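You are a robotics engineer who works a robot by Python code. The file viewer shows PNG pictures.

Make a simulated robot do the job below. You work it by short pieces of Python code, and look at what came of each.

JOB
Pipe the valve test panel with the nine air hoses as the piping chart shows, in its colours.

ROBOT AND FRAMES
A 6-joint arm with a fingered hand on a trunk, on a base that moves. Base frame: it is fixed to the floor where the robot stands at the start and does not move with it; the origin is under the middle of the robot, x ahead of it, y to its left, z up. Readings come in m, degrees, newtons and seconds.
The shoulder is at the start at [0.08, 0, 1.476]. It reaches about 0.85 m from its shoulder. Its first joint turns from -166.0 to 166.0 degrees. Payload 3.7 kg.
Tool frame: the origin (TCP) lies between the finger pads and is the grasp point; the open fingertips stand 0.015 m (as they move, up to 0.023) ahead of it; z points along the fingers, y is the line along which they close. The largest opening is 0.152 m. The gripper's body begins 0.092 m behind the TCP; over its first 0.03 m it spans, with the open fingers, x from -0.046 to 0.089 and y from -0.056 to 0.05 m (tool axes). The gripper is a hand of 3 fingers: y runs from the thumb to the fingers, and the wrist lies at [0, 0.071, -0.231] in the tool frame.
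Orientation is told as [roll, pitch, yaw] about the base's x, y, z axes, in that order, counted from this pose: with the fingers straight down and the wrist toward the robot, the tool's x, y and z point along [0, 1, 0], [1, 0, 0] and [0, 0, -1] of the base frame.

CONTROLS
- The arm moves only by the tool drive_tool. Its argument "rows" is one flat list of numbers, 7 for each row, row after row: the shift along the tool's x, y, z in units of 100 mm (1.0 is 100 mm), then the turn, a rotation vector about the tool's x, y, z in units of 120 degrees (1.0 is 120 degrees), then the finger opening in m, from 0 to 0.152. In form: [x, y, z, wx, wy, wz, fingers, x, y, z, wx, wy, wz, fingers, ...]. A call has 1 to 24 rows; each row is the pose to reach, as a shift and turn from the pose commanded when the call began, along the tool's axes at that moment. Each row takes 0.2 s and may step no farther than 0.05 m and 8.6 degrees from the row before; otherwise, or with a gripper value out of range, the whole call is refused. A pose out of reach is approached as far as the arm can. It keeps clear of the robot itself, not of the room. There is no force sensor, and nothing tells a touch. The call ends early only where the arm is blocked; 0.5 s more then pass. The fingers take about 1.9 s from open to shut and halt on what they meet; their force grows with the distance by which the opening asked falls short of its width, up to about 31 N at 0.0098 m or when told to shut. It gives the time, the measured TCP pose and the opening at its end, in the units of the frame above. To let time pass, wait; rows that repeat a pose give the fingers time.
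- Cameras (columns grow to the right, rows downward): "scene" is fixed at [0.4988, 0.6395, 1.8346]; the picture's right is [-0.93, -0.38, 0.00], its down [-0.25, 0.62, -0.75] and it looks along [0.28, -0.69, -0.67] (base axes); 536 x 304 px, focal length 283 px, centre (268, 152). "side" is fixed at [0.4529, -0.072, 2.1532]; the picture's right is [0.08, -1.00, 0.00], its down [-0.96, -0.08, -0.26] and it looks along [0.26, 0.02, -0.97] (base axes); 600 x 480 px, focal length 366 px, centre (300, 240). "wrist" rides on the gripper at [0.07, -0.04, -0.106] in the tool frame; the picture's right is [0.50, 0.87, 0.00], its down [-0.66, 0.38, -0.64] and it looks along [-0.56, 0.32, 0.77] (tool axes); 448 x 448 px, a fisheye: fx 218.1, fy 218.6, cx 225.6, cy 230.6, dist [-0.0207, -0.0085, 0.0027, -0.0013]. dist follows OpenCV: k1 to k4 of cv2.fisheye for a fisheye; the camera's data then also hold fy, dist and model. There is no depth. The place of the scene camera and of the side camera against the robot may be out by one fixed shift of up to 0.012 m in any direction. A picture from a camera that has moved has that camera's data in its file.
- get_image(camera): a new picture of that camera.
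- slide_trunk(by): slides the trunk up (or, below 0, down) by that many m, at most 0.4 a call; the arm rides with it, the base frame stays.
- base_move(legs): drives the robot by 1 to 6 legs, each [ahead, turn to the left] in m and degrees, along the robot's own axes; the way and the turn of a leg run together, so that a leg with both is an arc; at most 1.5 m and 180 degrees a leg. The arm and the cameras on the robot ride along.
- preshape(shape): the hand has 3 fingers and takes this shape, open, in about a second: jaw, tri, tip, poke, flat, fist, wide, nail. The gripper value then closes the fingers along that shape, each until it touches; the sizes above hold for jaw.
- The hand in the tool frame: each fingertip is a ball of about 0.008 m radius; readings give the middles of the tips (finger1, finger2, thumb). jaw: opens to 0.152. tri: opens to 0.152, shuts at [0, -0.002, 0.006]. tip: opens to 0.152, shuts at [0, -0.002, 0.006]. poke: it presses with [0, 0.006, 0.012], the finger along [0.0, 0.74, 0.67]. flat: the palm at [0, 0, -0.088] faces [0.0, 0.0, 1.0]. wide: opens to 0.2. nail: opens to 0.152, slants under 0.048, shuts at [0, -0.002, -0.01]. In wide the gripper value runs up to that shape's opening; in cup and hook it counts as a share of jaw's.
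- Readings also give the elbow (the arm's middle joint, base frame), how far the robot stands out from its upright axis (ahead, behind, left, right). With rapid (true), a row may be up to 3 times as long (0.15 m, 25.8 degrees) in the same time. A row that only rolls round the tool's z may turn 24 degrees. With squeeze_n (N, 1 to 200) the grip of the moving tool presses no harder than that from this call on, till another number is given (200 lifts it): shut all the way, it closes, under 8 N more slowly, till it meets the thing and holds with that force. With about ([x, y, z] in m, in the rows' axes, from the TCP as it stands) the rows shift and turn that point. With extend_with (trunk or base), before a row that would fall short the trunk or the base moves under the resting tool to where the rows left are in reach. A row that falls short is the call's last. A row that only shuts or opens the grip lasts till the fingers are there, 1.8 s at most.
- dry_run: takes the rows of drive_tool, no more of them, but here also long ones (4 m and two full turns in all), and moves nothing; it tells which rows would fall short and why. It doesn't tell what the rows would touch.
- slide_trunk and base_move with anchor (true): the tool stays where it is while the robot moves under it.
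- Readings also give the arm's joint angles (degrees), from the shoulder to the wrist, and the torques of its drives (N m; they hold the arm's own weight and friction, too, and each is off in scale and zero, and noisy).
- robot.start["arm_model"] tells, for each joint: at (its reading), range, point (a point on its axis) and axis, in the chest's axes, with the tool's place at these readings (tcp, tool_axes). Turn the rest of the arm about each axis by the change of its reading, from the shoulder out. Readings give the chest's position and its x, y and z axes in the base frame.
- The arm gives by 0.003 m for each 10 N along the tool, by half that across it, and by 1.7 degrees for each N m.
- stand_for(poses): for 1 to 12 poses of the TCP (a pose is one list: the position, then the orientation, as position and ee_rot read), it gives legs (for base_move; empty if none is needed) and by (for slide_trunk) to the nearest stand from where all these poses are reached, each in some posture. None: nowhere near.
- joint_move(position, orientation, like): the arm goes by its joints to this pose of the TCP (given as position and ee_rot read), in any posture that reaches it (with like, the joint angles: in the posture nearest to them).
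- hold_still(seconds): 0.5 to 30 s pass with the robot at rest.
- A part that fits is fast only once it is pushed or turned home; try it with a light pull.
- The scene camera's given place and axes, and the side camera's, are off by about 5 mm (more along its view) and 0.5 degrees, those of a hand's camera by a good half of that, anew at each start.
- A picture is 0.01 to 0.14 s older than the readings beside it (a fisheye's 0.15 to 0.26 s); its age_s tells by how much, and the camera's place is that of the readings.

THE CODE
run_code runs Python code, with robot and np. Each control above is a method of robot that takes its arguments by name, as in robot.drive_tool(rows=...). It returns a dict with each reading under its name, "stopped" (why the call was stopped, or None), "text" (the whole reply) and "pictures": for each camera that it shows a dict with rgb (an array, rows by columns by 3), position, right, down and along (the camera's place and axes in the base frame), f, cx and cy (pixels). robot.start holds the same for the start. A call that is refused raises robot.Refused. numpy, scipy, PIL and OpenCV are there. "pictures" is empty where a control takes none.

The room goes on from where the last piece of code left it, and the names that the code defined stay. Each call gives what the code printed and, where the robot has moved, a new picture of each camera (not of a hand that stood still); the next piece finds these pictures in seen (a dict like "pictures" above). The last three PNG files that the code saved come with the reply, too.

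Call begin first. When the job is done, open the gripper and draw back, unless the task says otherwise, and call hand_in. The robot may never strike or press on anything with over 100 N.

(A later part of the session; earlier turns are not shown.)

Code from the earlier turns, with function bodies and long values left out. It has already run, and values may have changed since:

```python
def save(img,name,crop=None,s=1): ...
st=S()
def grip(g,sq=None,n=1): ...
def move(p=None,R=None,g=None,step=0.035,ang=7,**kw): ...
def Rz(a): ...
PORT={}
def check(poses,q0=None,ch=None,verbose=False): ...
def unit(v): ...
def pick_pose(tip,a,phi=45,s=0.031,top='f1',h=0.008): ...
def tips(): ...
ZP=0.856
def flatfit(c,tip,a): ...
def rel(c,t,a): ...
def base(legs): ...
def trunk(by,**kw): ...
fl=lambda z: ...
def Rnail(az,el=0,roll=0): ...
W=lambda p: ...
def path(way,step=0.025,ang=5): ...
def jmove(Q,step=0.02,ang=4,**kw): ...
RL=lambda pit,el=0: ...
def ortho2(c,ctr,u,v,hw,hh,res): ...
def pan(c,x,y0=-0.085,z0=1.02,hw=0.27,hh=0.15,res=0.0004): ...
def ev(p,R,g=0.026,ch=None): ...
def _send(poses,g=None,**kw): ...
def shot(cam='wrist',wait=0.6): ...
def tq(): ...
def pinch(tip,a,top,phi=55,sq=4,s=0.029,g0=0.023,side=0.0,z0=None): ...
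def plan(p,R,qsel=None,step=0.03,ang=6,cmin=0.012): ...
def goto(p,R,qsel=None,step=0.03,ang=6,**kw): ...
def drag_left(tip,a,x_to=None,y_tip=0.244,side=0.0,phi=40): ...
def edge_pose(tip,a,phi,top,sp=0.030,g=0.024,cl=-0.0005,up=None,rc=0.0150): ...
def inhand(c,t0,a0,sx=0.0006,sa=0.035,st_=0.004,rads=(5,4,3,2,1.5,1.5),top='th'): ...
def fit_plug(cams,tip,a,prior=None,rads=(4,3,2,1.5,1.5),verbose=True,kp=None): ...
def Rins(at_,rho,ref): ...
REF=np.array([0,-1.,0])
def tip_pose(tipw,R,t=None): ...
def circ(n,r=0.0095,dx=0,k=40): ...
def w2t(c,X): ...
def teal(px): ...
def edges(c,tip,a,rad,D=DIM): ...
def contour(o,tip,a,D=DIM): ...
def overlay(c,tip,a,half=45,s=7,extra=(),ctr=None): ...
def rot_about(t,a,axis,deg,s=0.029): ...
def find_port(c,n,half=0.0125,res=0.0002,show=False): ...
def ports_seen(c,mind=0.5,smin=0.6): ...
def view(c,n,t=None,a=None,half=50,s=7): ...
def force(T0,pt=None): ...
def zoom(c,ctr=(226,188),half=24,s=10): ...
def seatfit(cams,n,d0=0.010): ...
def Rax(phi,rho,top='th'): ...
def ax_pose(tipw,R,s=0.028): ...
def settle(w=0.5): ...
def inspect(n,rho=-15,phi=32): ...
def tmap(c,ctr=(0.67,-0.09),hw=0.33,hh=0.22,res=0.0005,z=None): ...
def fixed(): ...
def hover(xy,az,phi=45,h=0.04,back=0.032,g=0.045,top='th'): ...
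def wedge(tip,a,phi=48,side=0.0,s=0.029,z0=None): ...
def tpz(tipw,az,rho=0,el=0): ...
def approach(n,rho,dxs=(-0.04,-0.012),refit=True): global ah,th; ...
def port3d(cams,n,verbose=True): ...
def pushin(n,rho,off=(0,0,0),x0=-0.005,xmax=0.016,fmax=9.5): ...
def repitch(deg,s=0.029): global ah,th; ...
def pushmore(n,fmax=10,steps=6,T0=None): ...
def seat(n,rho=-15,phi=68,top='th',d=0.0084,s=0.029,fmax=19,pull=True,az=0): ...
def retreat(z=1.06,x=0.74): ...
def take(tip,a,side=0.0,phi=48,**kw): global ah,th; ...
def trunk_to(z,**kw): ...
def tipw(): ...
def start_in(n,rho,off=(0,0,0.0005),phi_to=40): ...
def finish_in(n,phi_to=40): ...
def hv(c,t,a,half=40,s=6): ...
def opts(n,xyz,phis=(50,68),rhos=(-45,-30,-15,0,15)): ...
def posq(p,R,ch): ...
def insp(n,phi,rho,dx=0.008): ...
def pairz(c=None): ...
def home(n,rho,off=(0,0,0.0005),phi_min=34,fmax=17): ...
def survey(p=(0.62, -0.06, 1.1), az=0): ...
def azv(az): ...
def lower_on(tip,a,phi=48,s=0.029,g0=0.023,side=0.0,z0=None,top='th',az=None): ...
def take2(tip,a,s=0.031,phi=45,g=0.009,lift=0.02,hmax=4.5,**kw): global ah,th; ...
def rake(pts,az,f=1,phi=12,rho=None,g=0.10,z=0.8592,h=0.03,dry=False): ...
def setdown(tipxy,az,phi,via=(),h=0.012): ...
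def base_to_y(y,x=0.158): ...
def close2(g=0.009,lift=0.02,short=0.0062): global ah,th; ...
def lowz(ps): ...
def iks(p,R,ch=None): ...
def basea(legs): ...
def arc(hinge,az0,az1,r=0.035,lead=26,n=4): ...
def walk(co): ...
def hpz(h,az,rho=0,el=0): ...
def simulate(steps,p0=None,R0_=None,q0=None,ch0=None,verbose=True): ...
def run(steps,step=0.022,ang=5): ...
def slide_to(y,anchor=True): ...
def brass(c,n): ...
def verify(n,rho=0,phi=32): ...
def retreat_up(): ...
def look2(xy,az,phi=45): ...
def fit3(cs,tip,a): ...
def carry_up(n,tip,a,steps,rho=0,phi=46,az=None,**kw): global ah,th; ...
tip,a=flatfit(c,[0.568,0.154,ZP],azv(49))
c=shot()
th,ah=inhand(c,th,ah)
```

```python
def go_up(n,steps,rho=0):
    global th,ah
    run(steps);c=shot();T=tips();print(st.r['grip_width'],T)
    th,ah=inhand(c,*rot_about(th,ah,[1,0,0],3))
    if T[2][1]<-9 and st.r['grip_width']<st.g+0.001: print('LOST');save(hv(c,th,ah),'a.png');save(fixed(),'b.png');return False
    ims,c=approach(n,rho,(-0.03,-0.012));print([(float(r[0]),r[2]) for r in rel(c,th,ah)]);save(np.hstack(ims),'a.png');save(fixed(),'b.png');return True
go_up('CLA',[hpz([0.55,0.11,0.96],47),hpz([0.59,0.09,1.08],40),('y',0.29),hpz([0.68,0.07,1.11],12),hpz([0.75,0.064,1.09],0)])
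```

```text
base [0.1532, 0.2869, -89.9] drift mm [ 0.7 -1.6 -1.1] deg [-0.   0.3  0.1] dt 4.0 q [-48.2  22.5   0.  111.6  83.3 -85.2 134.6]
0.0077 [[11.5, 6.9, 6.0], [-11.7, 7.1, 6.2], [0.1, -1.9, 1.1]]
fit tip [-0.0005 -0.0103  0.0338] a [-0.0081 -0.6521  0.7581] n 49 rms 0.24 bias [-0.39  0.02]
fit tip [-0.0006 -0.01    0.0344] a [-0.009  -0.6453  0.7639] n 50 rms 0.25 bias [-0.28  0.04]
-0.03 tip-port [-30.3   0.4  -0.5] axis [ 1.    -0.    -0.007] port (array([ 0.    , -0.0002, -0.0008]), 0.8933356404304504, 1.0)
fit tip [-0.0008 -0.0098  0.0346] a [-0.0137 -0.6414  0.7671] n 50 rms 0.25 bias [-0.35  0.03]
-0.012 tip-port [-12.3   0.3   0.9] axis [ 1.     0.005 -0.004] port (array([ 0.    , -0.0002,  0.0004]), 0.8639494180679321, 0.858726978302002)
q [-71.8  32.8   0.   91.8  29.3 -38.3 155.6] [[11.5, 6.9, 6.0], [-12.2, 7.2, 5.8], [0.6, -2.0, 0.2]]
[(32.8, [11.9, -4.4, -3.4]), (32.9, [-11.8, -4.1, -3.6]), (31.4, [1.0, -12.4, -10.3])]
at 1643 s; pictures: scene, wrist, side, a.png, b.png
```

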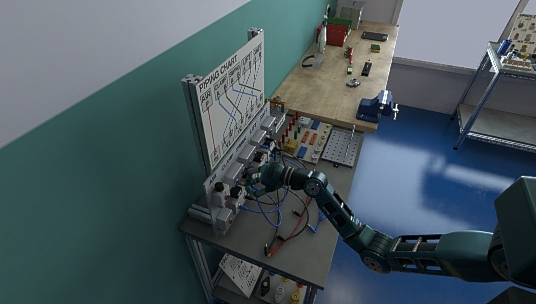

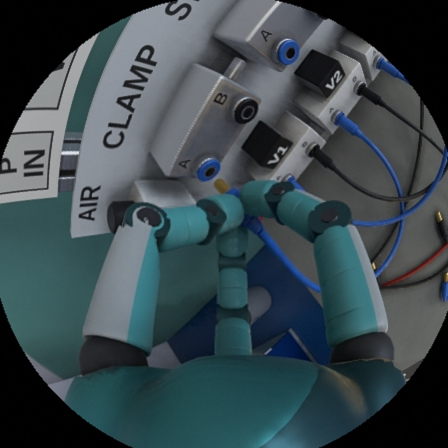

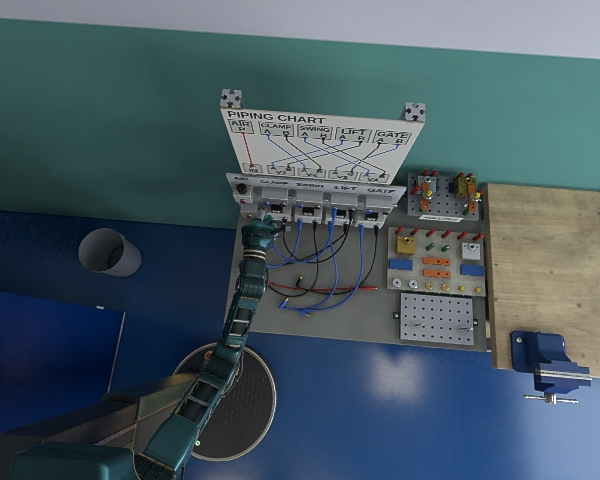

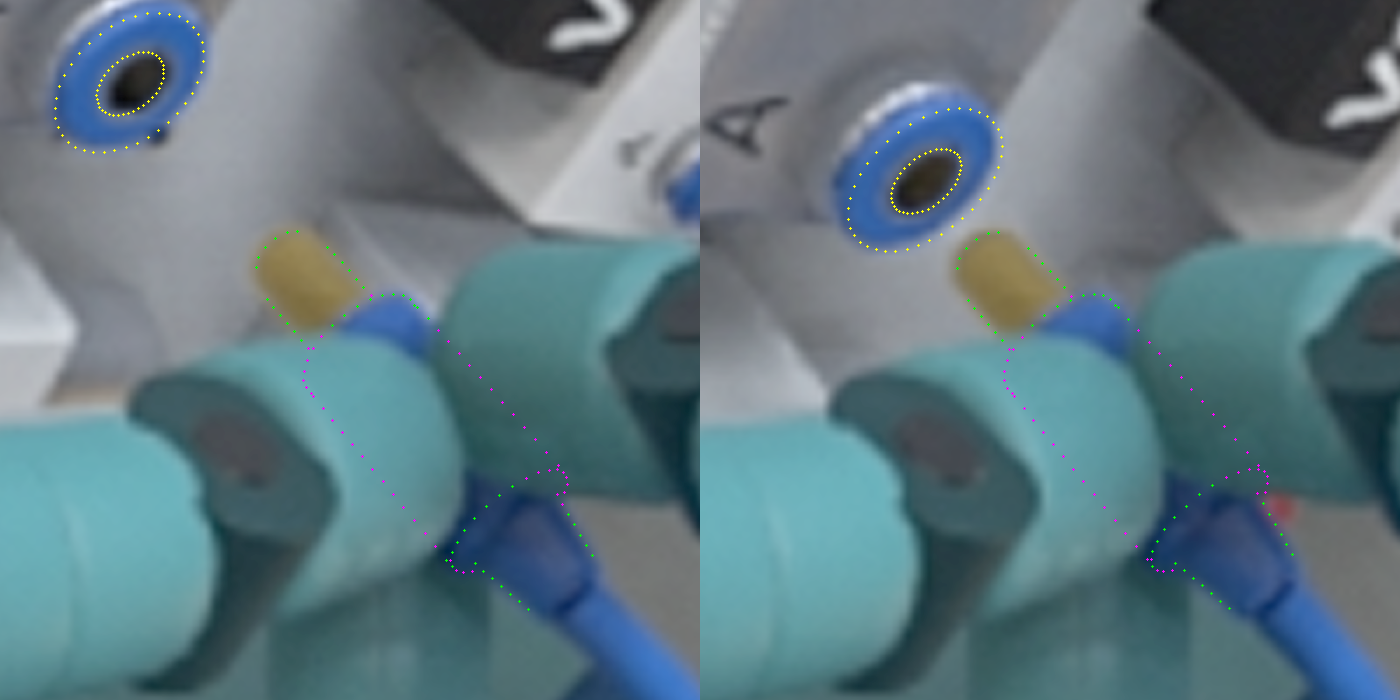

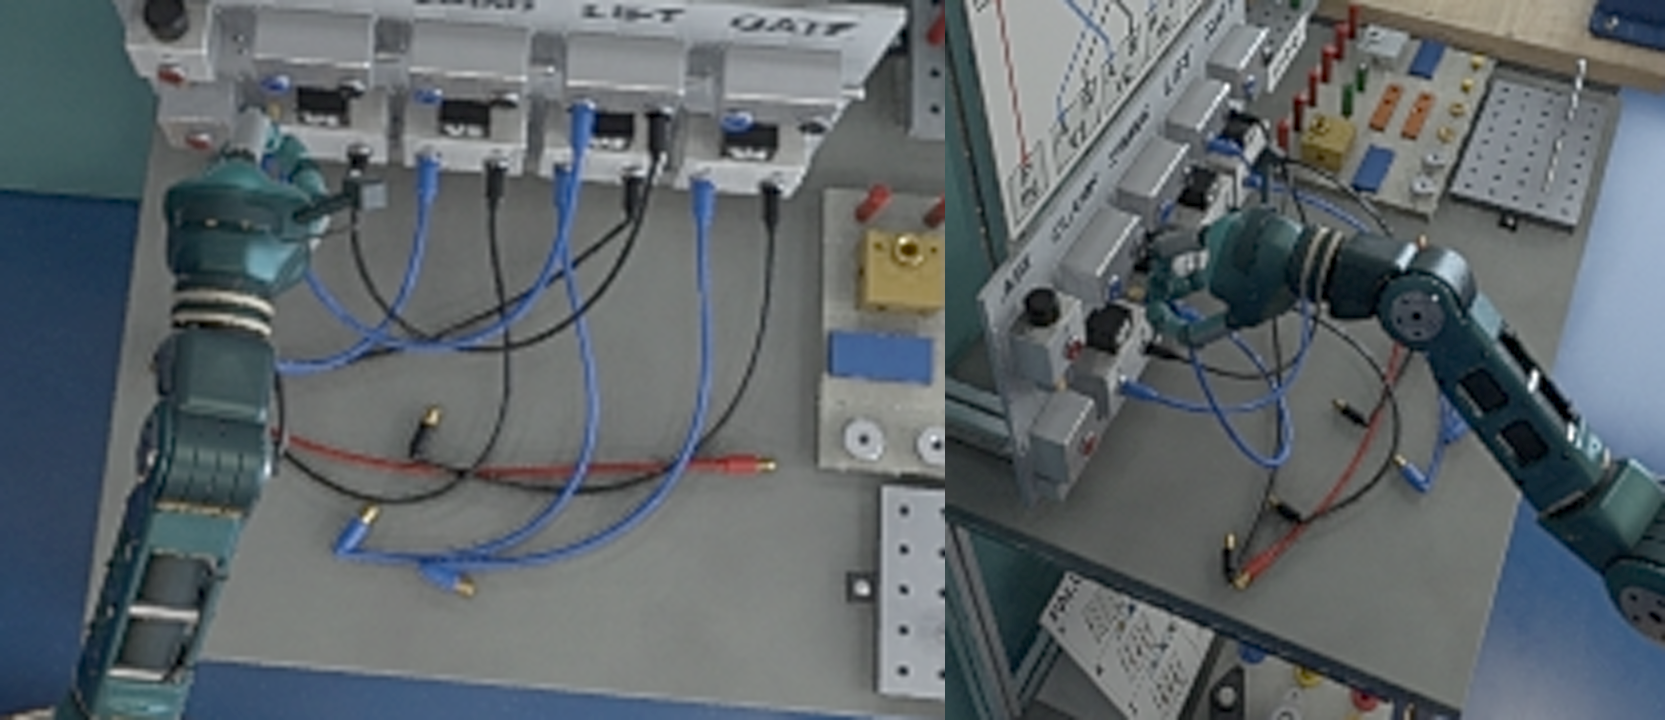

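```python
def verify(n,rho=0,phi=38):
    global LASTB
    im,c=inspect(n,rho,phi);LASTB=brass(c,n);print(n,'brass mm2',LASTB)
    return im
def finish(n,rho=0,off=(0,0,-0.0007),phi_min=36,vphi=38):
    im,ok=home(n,rho,off=off,phi_min=phi_min);save(im,'a.png')
    if not ok: return False
    ims=[verify(n,rho,vphi)];save(ims[0],'b.png');return True
finish('CLA')
```

```text
[(-2, -1.7, [3.8, -0.2, -0.7]), (0, 0.9, [2.8, -0.2, -0.7]), (2, 2.2, [1.6, -0.1, -0.6]), (4, 1.7, [-2.4, 0.1, -0.3]), (6, 3.5, [-2.9, 0.0, -0.8]), (8, 3.5, [-5.6, -0.0, -0.9]), (10, 5.1, [-7.7, 0.8, -1.1]), (12, 9.2, [-6.0, 0.8, -1.2]), (14, 10.7, [-6.0, 0.9, -1.2]), (16, 11.0, [-6.1, 1.1, -1.6]), (18, 16.4, [2.1, -0.1, -0.8]), (20, 20.3, [3.1, -0.3, -0.9])] [[8.9, 5.1, 6.0], [-9.2, 5.7, 6.2], [0.5, -10.1, 5.7]]
CLA brass mm2 0.1
at 1665 s; pictures: scene, wrist, side, a.png, b.png
```

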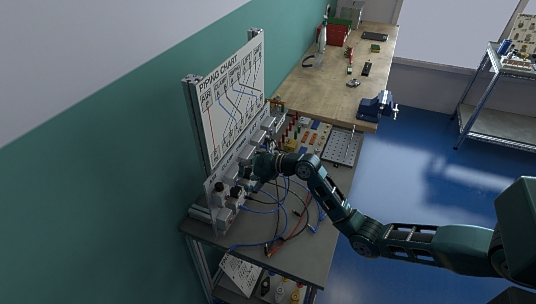

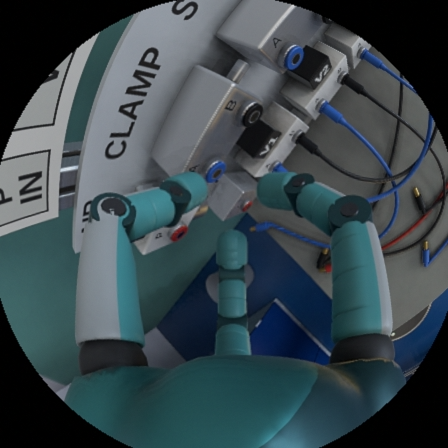

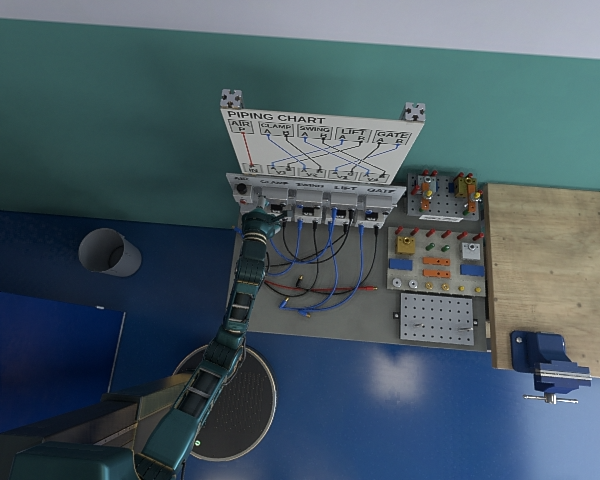

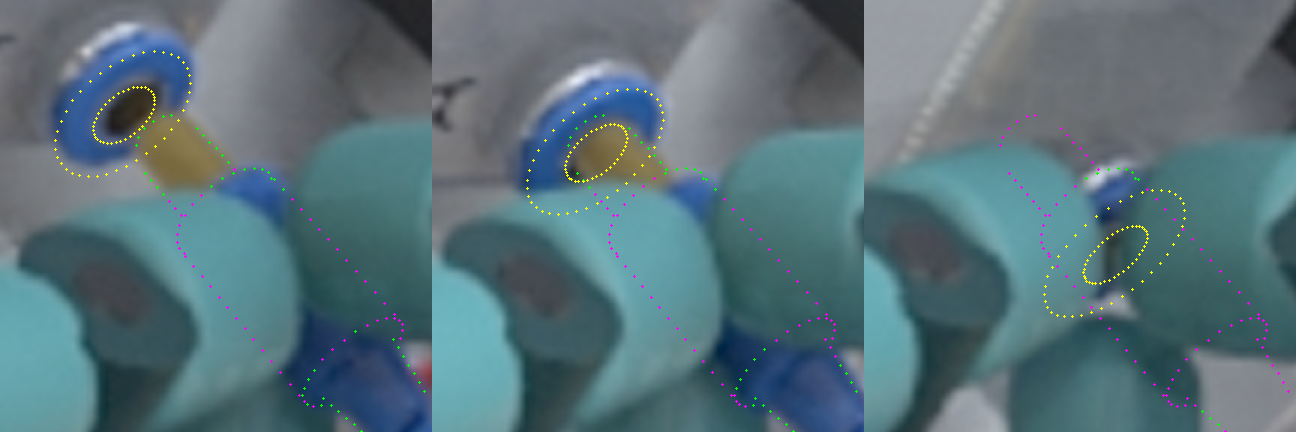

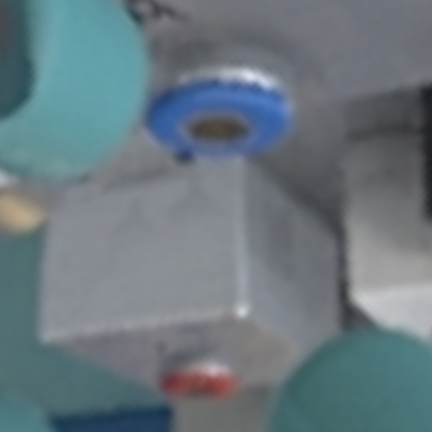

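```python
retreat_up()
grip(0.10,n=6)
goto(np.array([0.70,0.17,1.06]),Rz(35)@Rax(35,0),quiet=True);c=shot();print(st.q)
save(tmap(c,(0.72,0.10),0.18,0.16,0.0004),'a.png');save(fixed(),'b.png')
```

```text
[-69.4  29.2   0.  102.5  54.8 -76.3 140.7]
at 1672 s; pictures: scene, wrist, side, a.png, b.png
```

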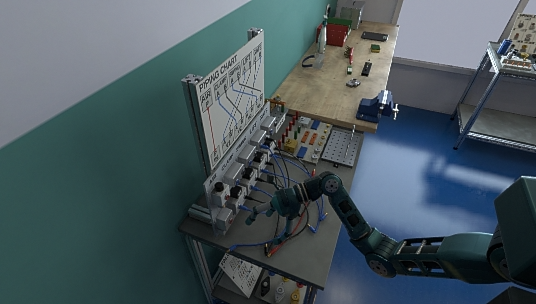

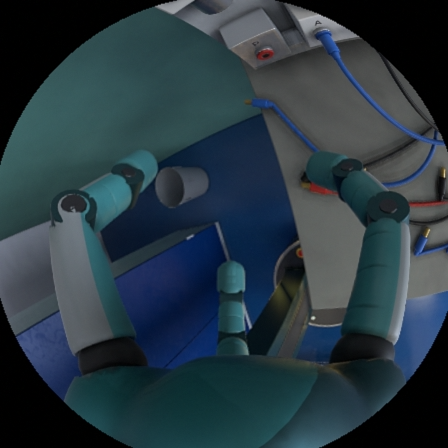

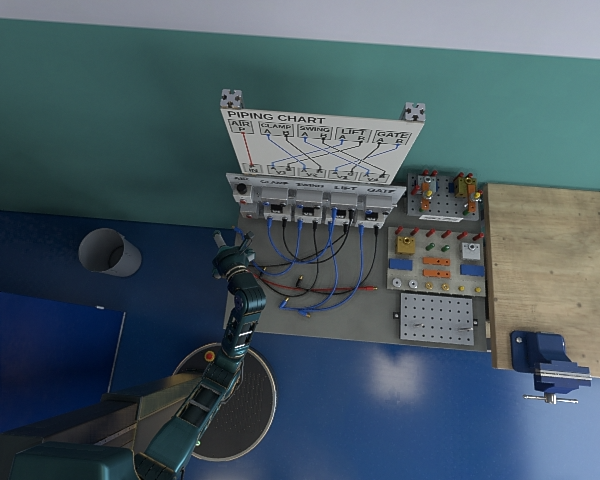

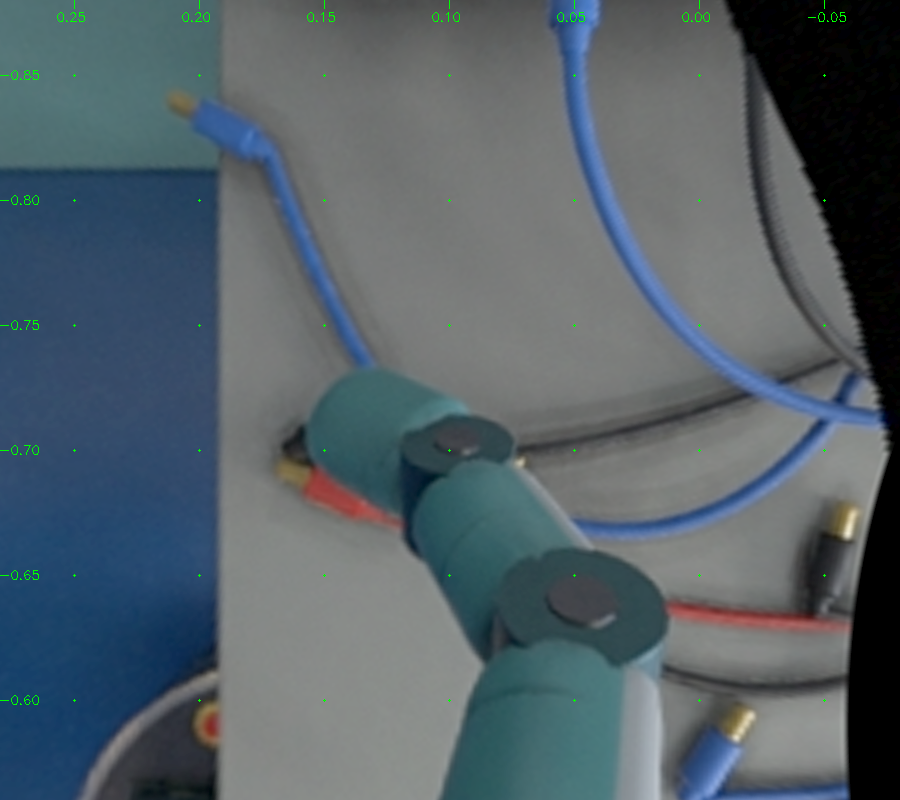

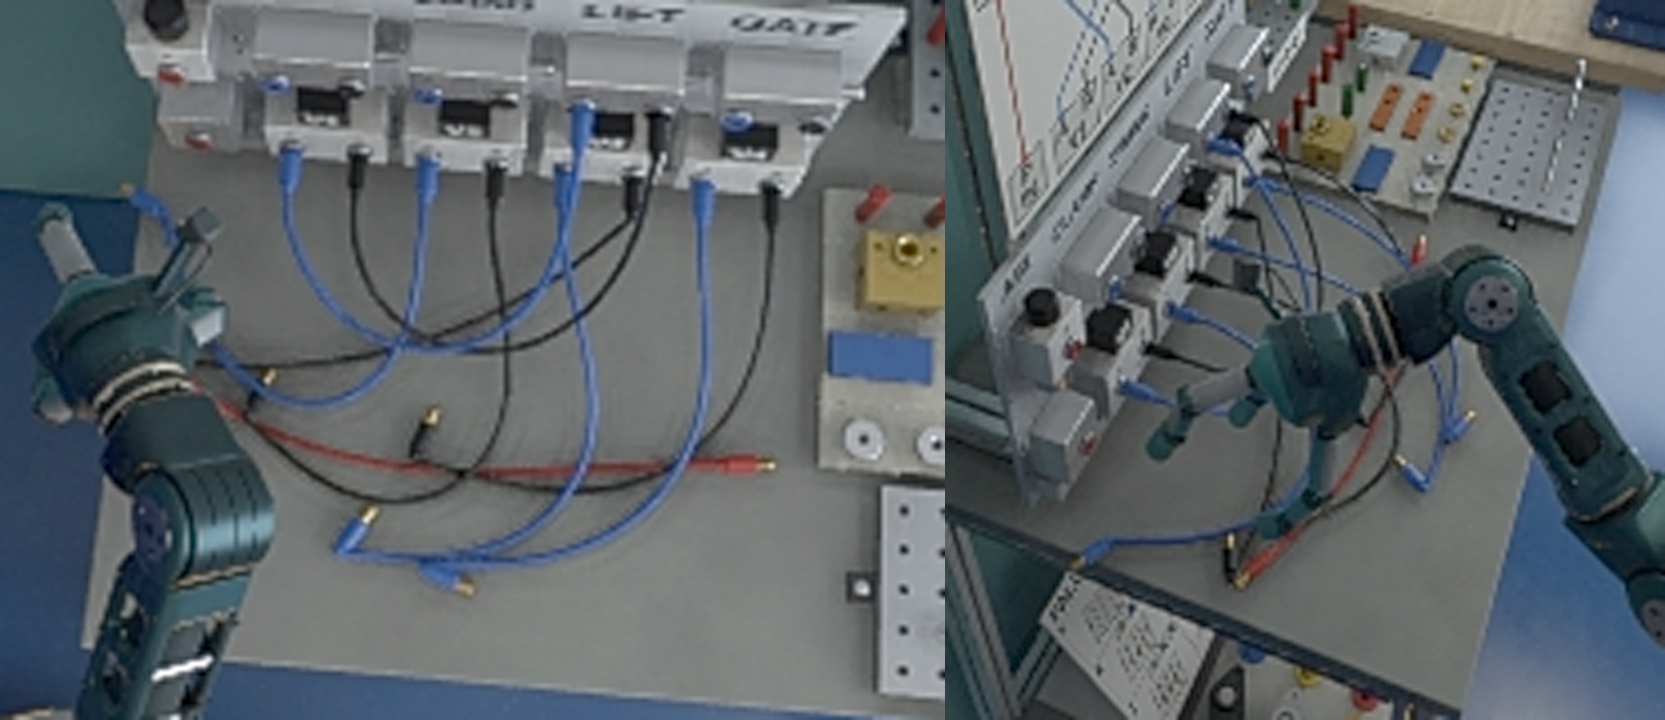

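```python
trunk_to(1.24,anchor=True)
P_=arc((0.82,0.172),60,22,r=0.036,n=4)
rake(P_,15,f=0,phi=38,rho=0,g=0.12,dry=True)
c0,c=rake(P_,15,f=0,phi=38,rho=0,g=0.12)
save(np.hstack([tmap(c0,(0.81,0.17),0.08,0.08,0.0003),tmap(c,(0.81,0.17),0.08,0.08,0.0003)]),'a.png')
```

```text
trunk [0.1541, 0.2869, 1.2421] p [0.6995 0.1689 1.0616]
tips z [[0.815, 0.208, 0.859], [0.784, 0.321, 0.859], [0.877, 0.286, 0.922]] [([-92, 33, 0, 75, 25, -33, 156], 0.041, 'low'), ([-92, 33, 0, 75, -155, 33, -24], 0.041, 'low')] [([-90, 39, 0, 64, 31, -29, 149], 0.015, 'low'), ([-90, 39, 0, 64, -149, 29, -31], 0.015, 'low')]
tips z [[0.815, 0.208, 0.859], [0.784, 0.321, 0.859], [0.877, 0.286, 0.922]] [([-92, 33, 0, 75, 25, -33, 156], 0.041, 'low'), ([-92, 33, 0, 75, -155, 33, -24], 0.041, 'low')] [([-90, 39, 0, 64, 31, -29, 149], 0.015, 'low'), ([-90, 39, 0, 64, -149, 29, -31], 0.015, 'low')]
at 1684 s; pictures: scene, wrist, side, a.png
```

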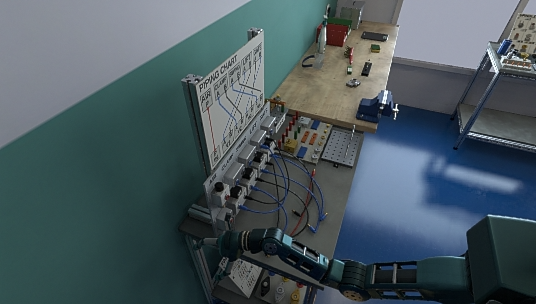

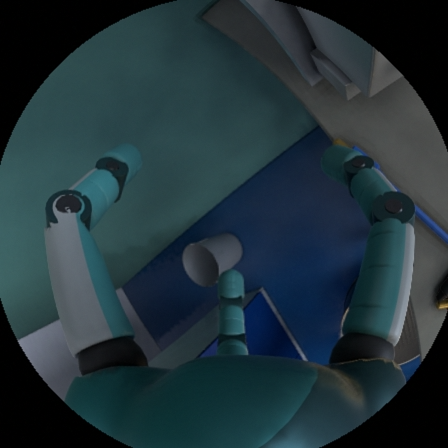

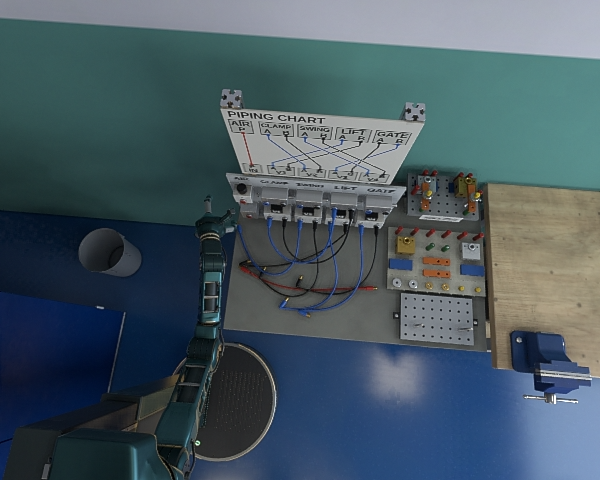

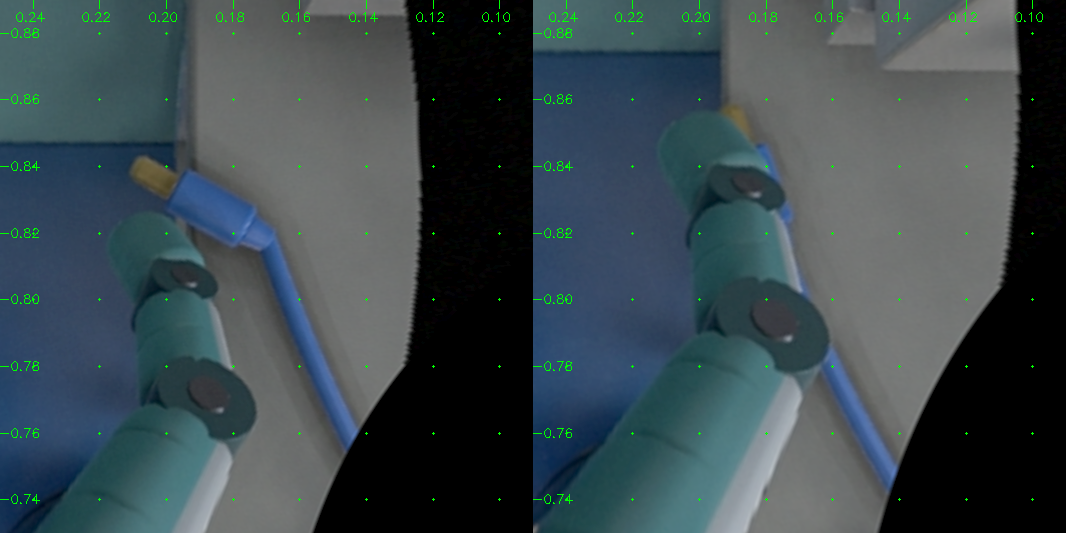

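```python
PORT0={k:v.copy() for k,v in PORT.items()}
for k in PORT: PORT[k]=PORT0[k]+[0.0003+0.0065*(PORT0[k][1]-0.064),0,0]
def servo(n,rho,bias=-0.0004):
    global th,ah
    c=shot();th,ah=inhand(c,th,ah);tw=c['p']+c['R']@th;d,ncc,vis=find_port(c,n);e=(PORT[n]+d-tw)[1:]
    v=unit(PORT[n]-np.array(c['position']));u=unit(v[1:]);w=np.array([-u[1],u[0]]);e0=(PORT[n]-tw)[1:]
    cor=(e@w)*w+(0.5*(e@u)+0.5*(e0@u))*u if ncc>0.66 else e0
    cor=cor+u*bias/u[1];print('servo e',(e*1000).round(1),'e0',(e0*1000).round(1),'ncc',round(ncc,2),'cor',(cor*1000).round(1),'u',u.round(2))
    Ri=Rins(ah,rho,REF);tcmd=st.cp+st.cR@th+np.r_[(PORT[n]-tw)[0],cor]
    return tcmd-Ri@th,Ri,u,c
def home(n,rho,phi_min=36,fmax=17,tries=4,bias=-0.0004,off=None):
    Ri=Rins(ah,rho,REF);p=tip_pose(PORT[n],Ri);st.alpha=0.3
    ck=check([(p+[0.004,0,0],Ri)]);assert ck['clear'][0]>0.002 and ck['margin']>1,ck
    move(p+[-0.010,0,0],Ri,quiet=True,force=True);ims=[];extra=np.zeros(2)
    for att in range(tries):
        st.alpha=0;p,Ri,u,c=servo(n,rho,bias);p=p+np.r_[0,extra]
        move(p+[-0.007,0,0],Ri,quiet=True,force=True);move(p+[-0.004,0,0],Ri,quiet=True,force=True);settle();T0=tq();log=[];dx=-0.004;blocked=False;rp=False;Fo=np.zeros(3)
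        ims=ims[-1:]+[view(shot(wait=0),n,half=36,s=6)]
        while dx<0.029:
            d=0.004 if dx<-0.003 else 0.002;dx+=d
            move(st.cp+[d,0,0],quiet=True,force=True);settle();F=force(T0)+Fo;x=(st.p+st.R@th-PORT[n])[0];log.append((round(dx*1000),float(round(x*1000,1)),F.round(1).tolist()))
            if (dx<0.0045 and -F[0]>4.2) or (dx<0.0085 and -F[0]>6.7): blocked=True;break
            if dx>0.0075 and not rp:
                rp=True;phi=np.degrees(np.arcsin(ah[2]));ims.append(view(shot(wait=0),n,half=36,s=6))
                if phi<phi_min: Fo=F*[1,0,0];repitch(phi_min+5-phi);settle();T0=tq();log.append('repitch')
            if -F[0]>fmax or (x>0.013 and -F[0]>14) or x>0.0175: break
            if dx>0.013 and -F[0]<2: log.append('slipped');break
        print(log,tips());ims.append(view(shot(wait=0),n,half=36,s=6))
        if not blocked:
            move(st.cp+[min(0,F[0]*0.00055),0,0],quiet=True,force=True);grip(0.035,n=4);settle();st.alpha=0.3
            return np.hstack(ims[-3:]),True
        print('BLOCKED');move(p+[-0.010,0,0],Ri,quiet=True,force=True,step=0.005)
        fl=F[1:];extra=extra+0.0011*(unit(fl) if np.linalg.norm(fl)>0.45 else u*(1 if att%2==0 else -2));print('next offset',(extra*1000).round(1))
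    st.alpha=0.3;return np.hstack(ims[-3:]),False
def close2(g=0.009,lift=0.02,short=0.0062):
    global th,ah
    grip(0.013,sq=30,n=3);w=st.r['grip_width'];print(w,tips());grip(g,n=3);w=st.r['grip_width'];T=tips();print(w,T)
    pinched=w>g+0.0015 or T[0][0]-T[1][0]>23.3
    if pinched and w-g<0.004: grip(round(max(0.0035,min(g-0.0032,w-short)),4),n=3);print(st.g,st.r['grip_width'],tips())
    move(st.cp+[0,0,0.006],step=0.002,force=True,quiet=True);move(st.cp+[0,0,lift],step=0.005,force=True,quiet=True);st.alpha=0.3
    c=shot();T=tips();print(st.r['grip_width'],T);th,ah=inhand(c,th,ah);print([(float(r[0]),r[2]) for r in rel(c,th,ah)])
    return hv(c,th,ah),T[2][1]>-9 or st.r['grip_width']>st.g+0.002
for az in (20,25): print(ev(*pick_pose([0.857,0.19,ZP],azv(az),46,s=0.031,top='th',h=0.01)))
c,_=hover([0.857,0.19],22,h=0.03,back=0.04)
tip,a=flatfit(c,[0.857,0.19,ZP],azv(22))
save(np.hstack([overlay(c,tip,a),tmap(c,(0.81,0.17),0.07875,0.07875,0.00025)]),'a.png')
```

```text
[([-78, 34, 0, 64, 71, -34, 110], 0.031, 'low'), ([-78, 34, 0, 64, -109, 34, -70], 0.031, 'low')]
[([-76, 37, 0, 59, 77, -40, 103], 0.023, 'low'), ([-76, 37, 0, 59, -103, 40, -77], 0.023, 'low')]
q [-76.5  33.4   0.   69.3  65.5 -39.2 117. ]
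fit tip [0.8586 0.1917 0.856 ] a [ 0.9378  0.3471 -0.    ] n 95 rms 0.21 bias [-0.4   0.03]
at 1690 s; pictures: scene, wrist, side, a.png
```

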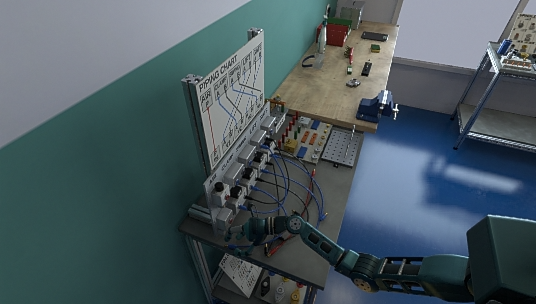

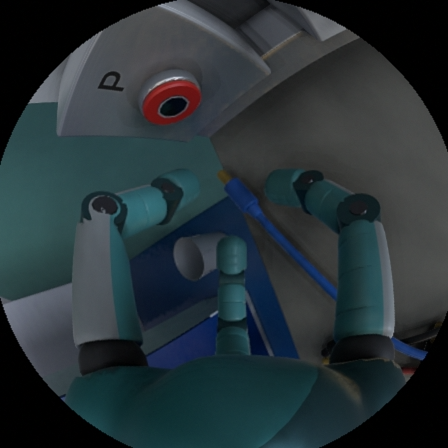

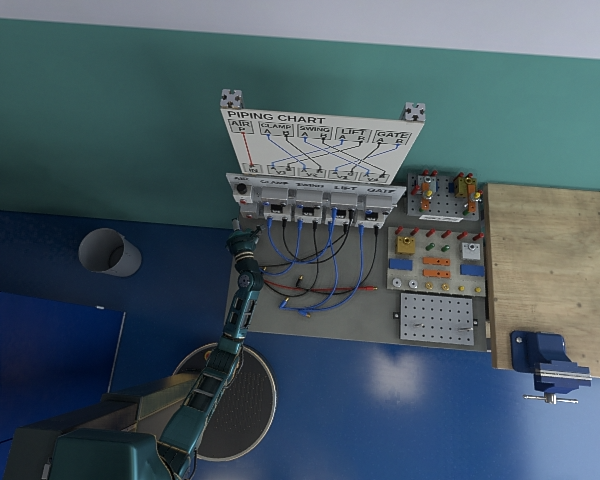

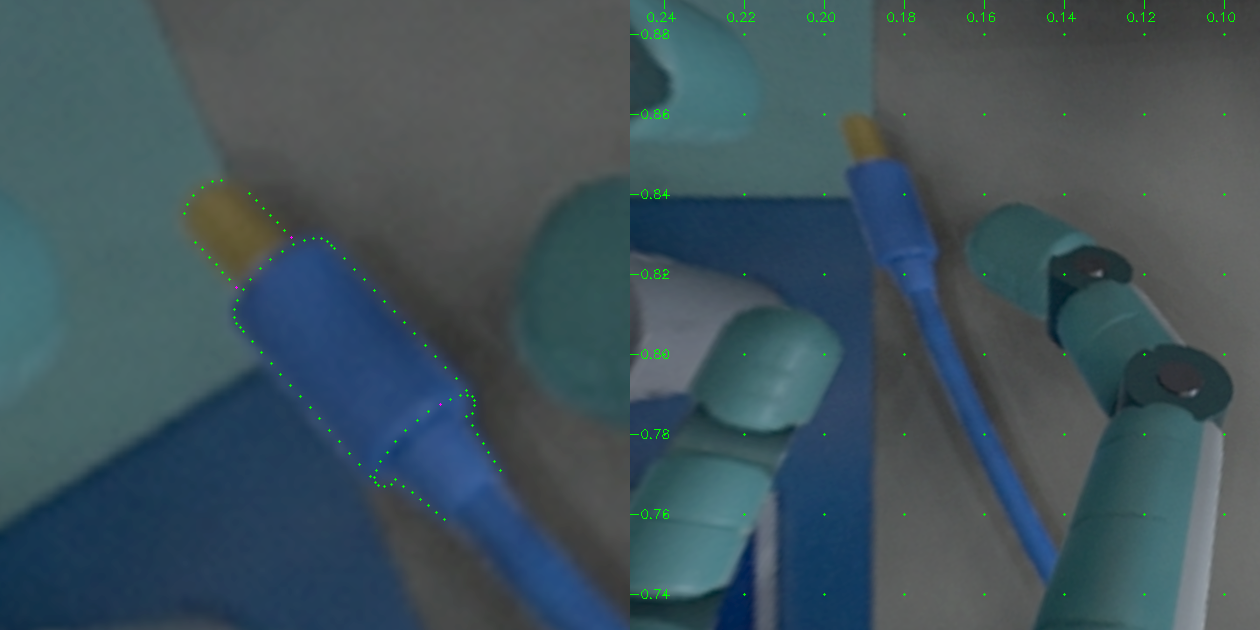

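```python
ok=carry_up('CLA',tip,a,[hpz([0.78,0.165,0.90],20),hpz([0.72,0.14,0.99],18),('z',1.35),hpz([0.71,0.09,1.09],8),hpz([0.75,0.064,1.09],0)])
```

```text
ok  [0.831 0.182 0.9  ] margin 53 q [-78  35  69  63 -36 119] clear 0.033 air
ok  [0.831 0.182 0.87 ] margin 57 q [-78  34  63  72 -34 109] clear 0.029 low
ok  [0.795 0.17  0.919] margin 47 q [-76  28  83  61 -40 125] clear 0.044 low
ok  [0.735 0.145 1.009] margin 24 q [-71  26 108  47 -56 148] clear 0.061 table
ok  ('z', 1.35) margin 25 q [-71  18  95  61 -44 127] clear 0.096 table
ok  [0.726 0.092 1.109] margin 19 q [-68  24 110  39 -53 153] clear 0.135 cCLA
ok  [0.766 0.064 1.109] margin 14 q [-70  29 101  29 -45 158] clear 0.132 air
ok  [0.832 0.064 1.104] margin 15 q [-73  38  83  31 -36 154] clear 0.069 air
fit tip [0.8586 0.1906 0.856 ] a [ 0.9393  0.343  -0.    ] n 73 rms 0.26 bias [-0.37  0.01]
[(3.0, [859.9, 860.6], -0.1), (0.0, [858.4, 857.4], 2.1), (-1.5, [859.3, 858.6], 3.7)]
fit tip [-0.0006 -0.0106  0.0306] a [ 0.0069 -0.6935  0.7204] n 85 rms 0.27 bias [-0.32  0.01]
pair above axis 3.4 lateral 0.3 station 32.3 32.3
0.0167 [[10.2, 5.4, 2.7], [-13.8, 7.6, 5.0], [0.5, -6.4, 1.0]]
0.0163 [[10.2, 5.4, 2.7], [-13.5, 7.3, 5.0], [0.7, -3.7, -0.2]]
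0.0166 [[10.2, 5.4, 2.7], [-13.5, 7.3, 5.0], [0.2, -5.3, 0.5]]
fit tip [-0.0017 -0.0091  0.0303] a [-0.0282 -0.5673  0.823 ] n 43 rms 0.24 bias [-0.2   0.09]
[(31.2, [11.0, -3.2, -1.8]), (29.7, [-12.6, -0.5, -0.8]), (26.7, [1.2, -11.4, -7.8])]
held True
trunk [0.1548, 0.2864, 1.3455] p [0.7345 0.1442 1.0076]
0.0162 [[10.2, 5.4, 2.7], [-12.7, 8.4, 4.0], [-0.5, -5.7, 2.0]]
fit tip [-0.0011 -0.0098  0.0292] a [-0.0096 -0.5853  0.8108] n 30 rms 0.24 bias [-0.03 -0.13]
fit tip [-0.0016 -0.0094  0.0303] a [-0.0241 -0.5623  0.8266] n 37 rms 0.23 bias [-0.01 -0.09]
-0.03 tip-port [-29.7   1.   -1.1] axis [ 0.999  0.015 -0.028] port (array([ 0.   , -0.   , -0.001]), 0.8155657052993774, 0.8613883256912231)
fit tip [-0.0013 -0.0097  0.0297] a [-0.006  -0.586   0.8103] n 40 rms 0.25 bias [-0.07 -0.27]
-0.012 tip-port [-12.8   0.1   1.1] axis [ 0.999 -0.019  0.03 ] port (array([ 0.    , -0.0004, -0.    ]), 0.8393879532814026, 0.8589487671852112)
q [-72.1  29.4   0.   90.3  36.4 -28.4 147.8] [[9.6, 5.7, 2.8], [-12.7, 8.4, 4.0], [0.1, -5.7, 2.2]]
[(np.float64(30.9), np.float64(11.2), [10.7, -2.7, -1.9]), (np.float64(31.3), np.float64(11.6), [-11.6, -0.3, -0.3]), (np.float64(24.6), np.float64(13.0), [1.2, -10.5, -7.6])]
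at 1715 s; pictures: scene, wrist, side, a.png, b.png
```

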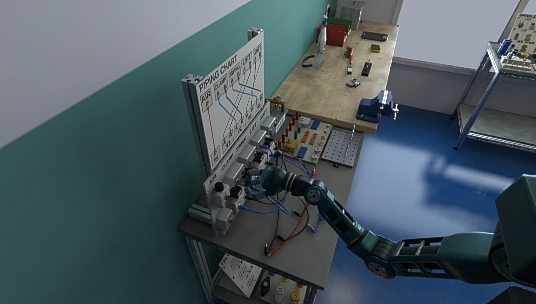

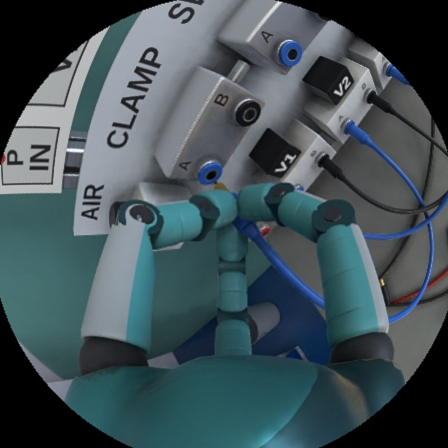

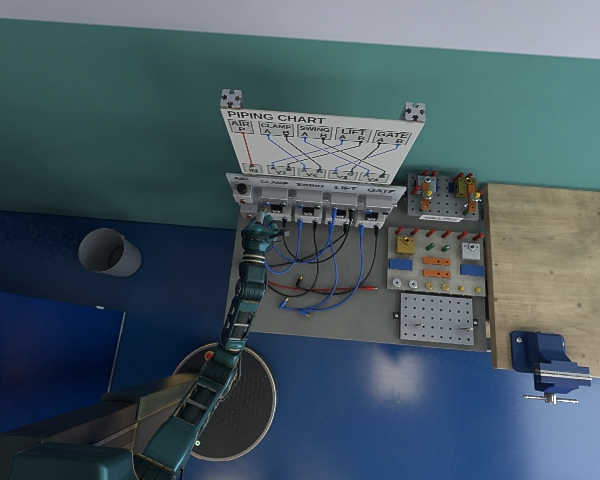

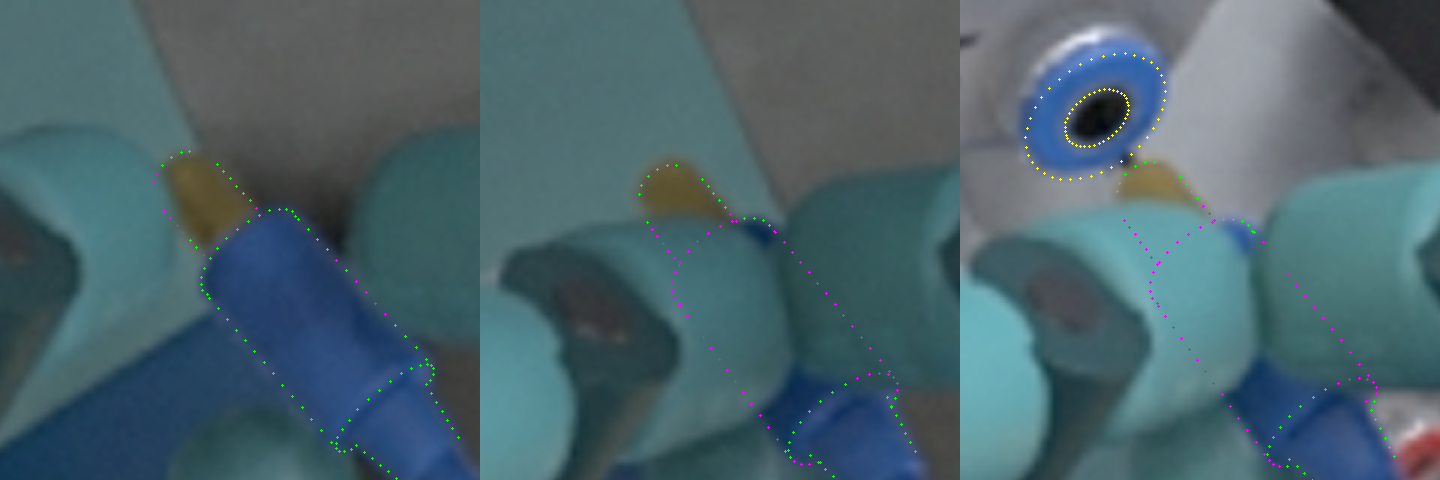

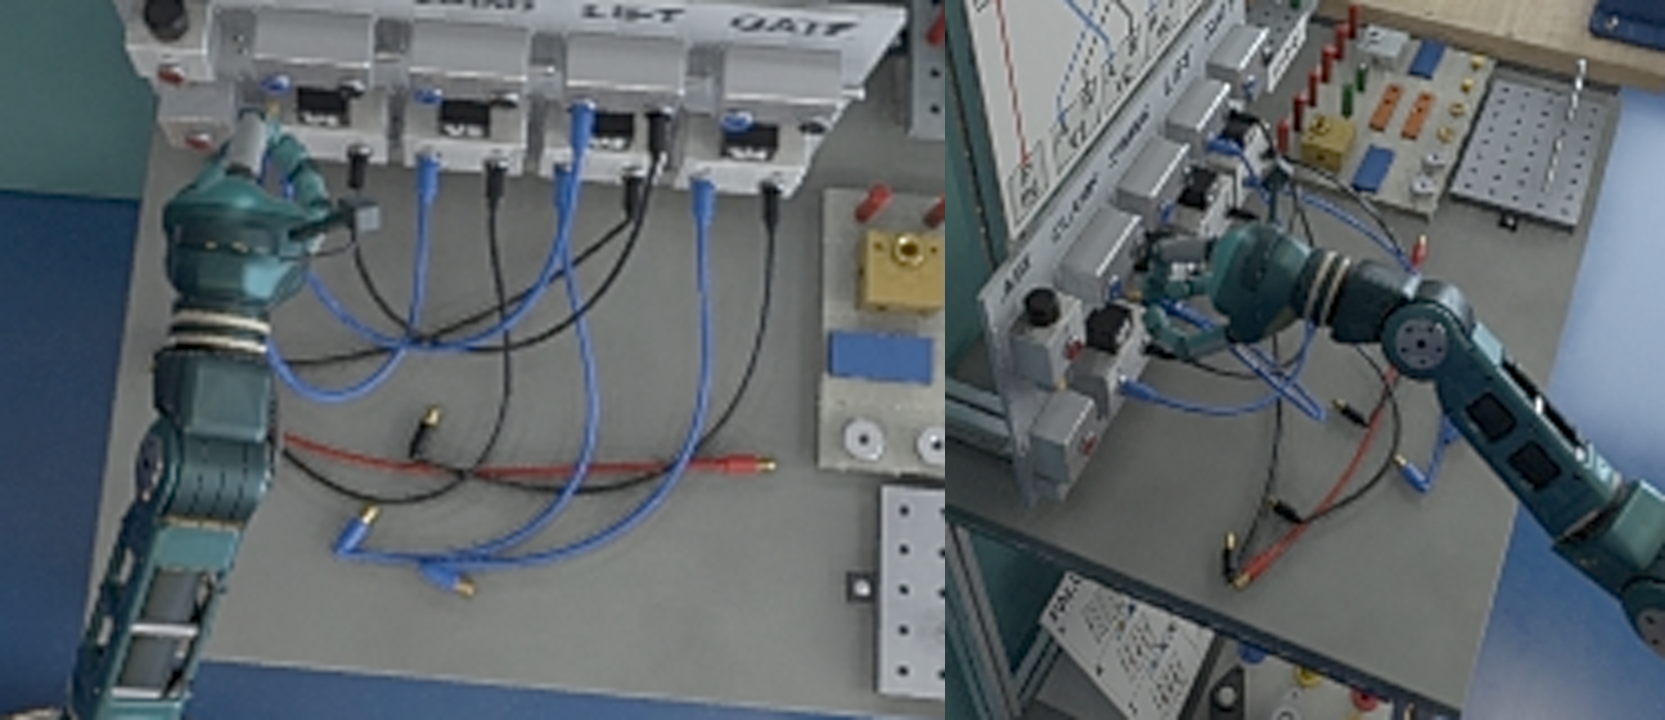

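```python
print(finish('CLA'))
```

```text
fit tip [-0.0018 -0.0094  0.03  ] a [-0.0336 -0.5549  0.8312] n 42 rms 0.23 bias [-0.06 -0.11]
servo e [-1.8  1.4] e0 [-0.2 -0.2] ncc 0.73 cor [-0.9  0.1] u [ 0.53 -0.85]
[(0, -1.9, [-0.2, 0.0, -0.3]), (2, 0.4, [-0.9, 0.1, -0.2]), (4, 1.9, [-1.9, 0.9, -0.9]), (6, 4.6, [-3.0, 1.2, -1.3]), (8, 5.4, [-4.0, 1.2, -1.3]), (10, 7.7, [-2.9, 1.3, -1.6]), (12, 9.2, [-6.5, 1.7, -0.9]), (14, 9.7, [-8.6, 1.5, -0.8]), (16, 10.1, [-10.3, 1.6, -0.7]), (18, 10.8, [-13.5, 1.8, -1.1]), (20, 14.9, [-9.1, 0.8, -1.5]), (22, 15.1, [-12.8, 1.3, -1.3]), (24, 15.4, [-16.6, 1.4, -1.3])] [[10.3, 5.4, 2.1], [-13.4, 6.8, 4.0], [0.7, -3.8, 0.2]]
CLA brass mm2 0.0
True
at 1740 s; pictures: scene, wrist, side, a.png, b.png
```

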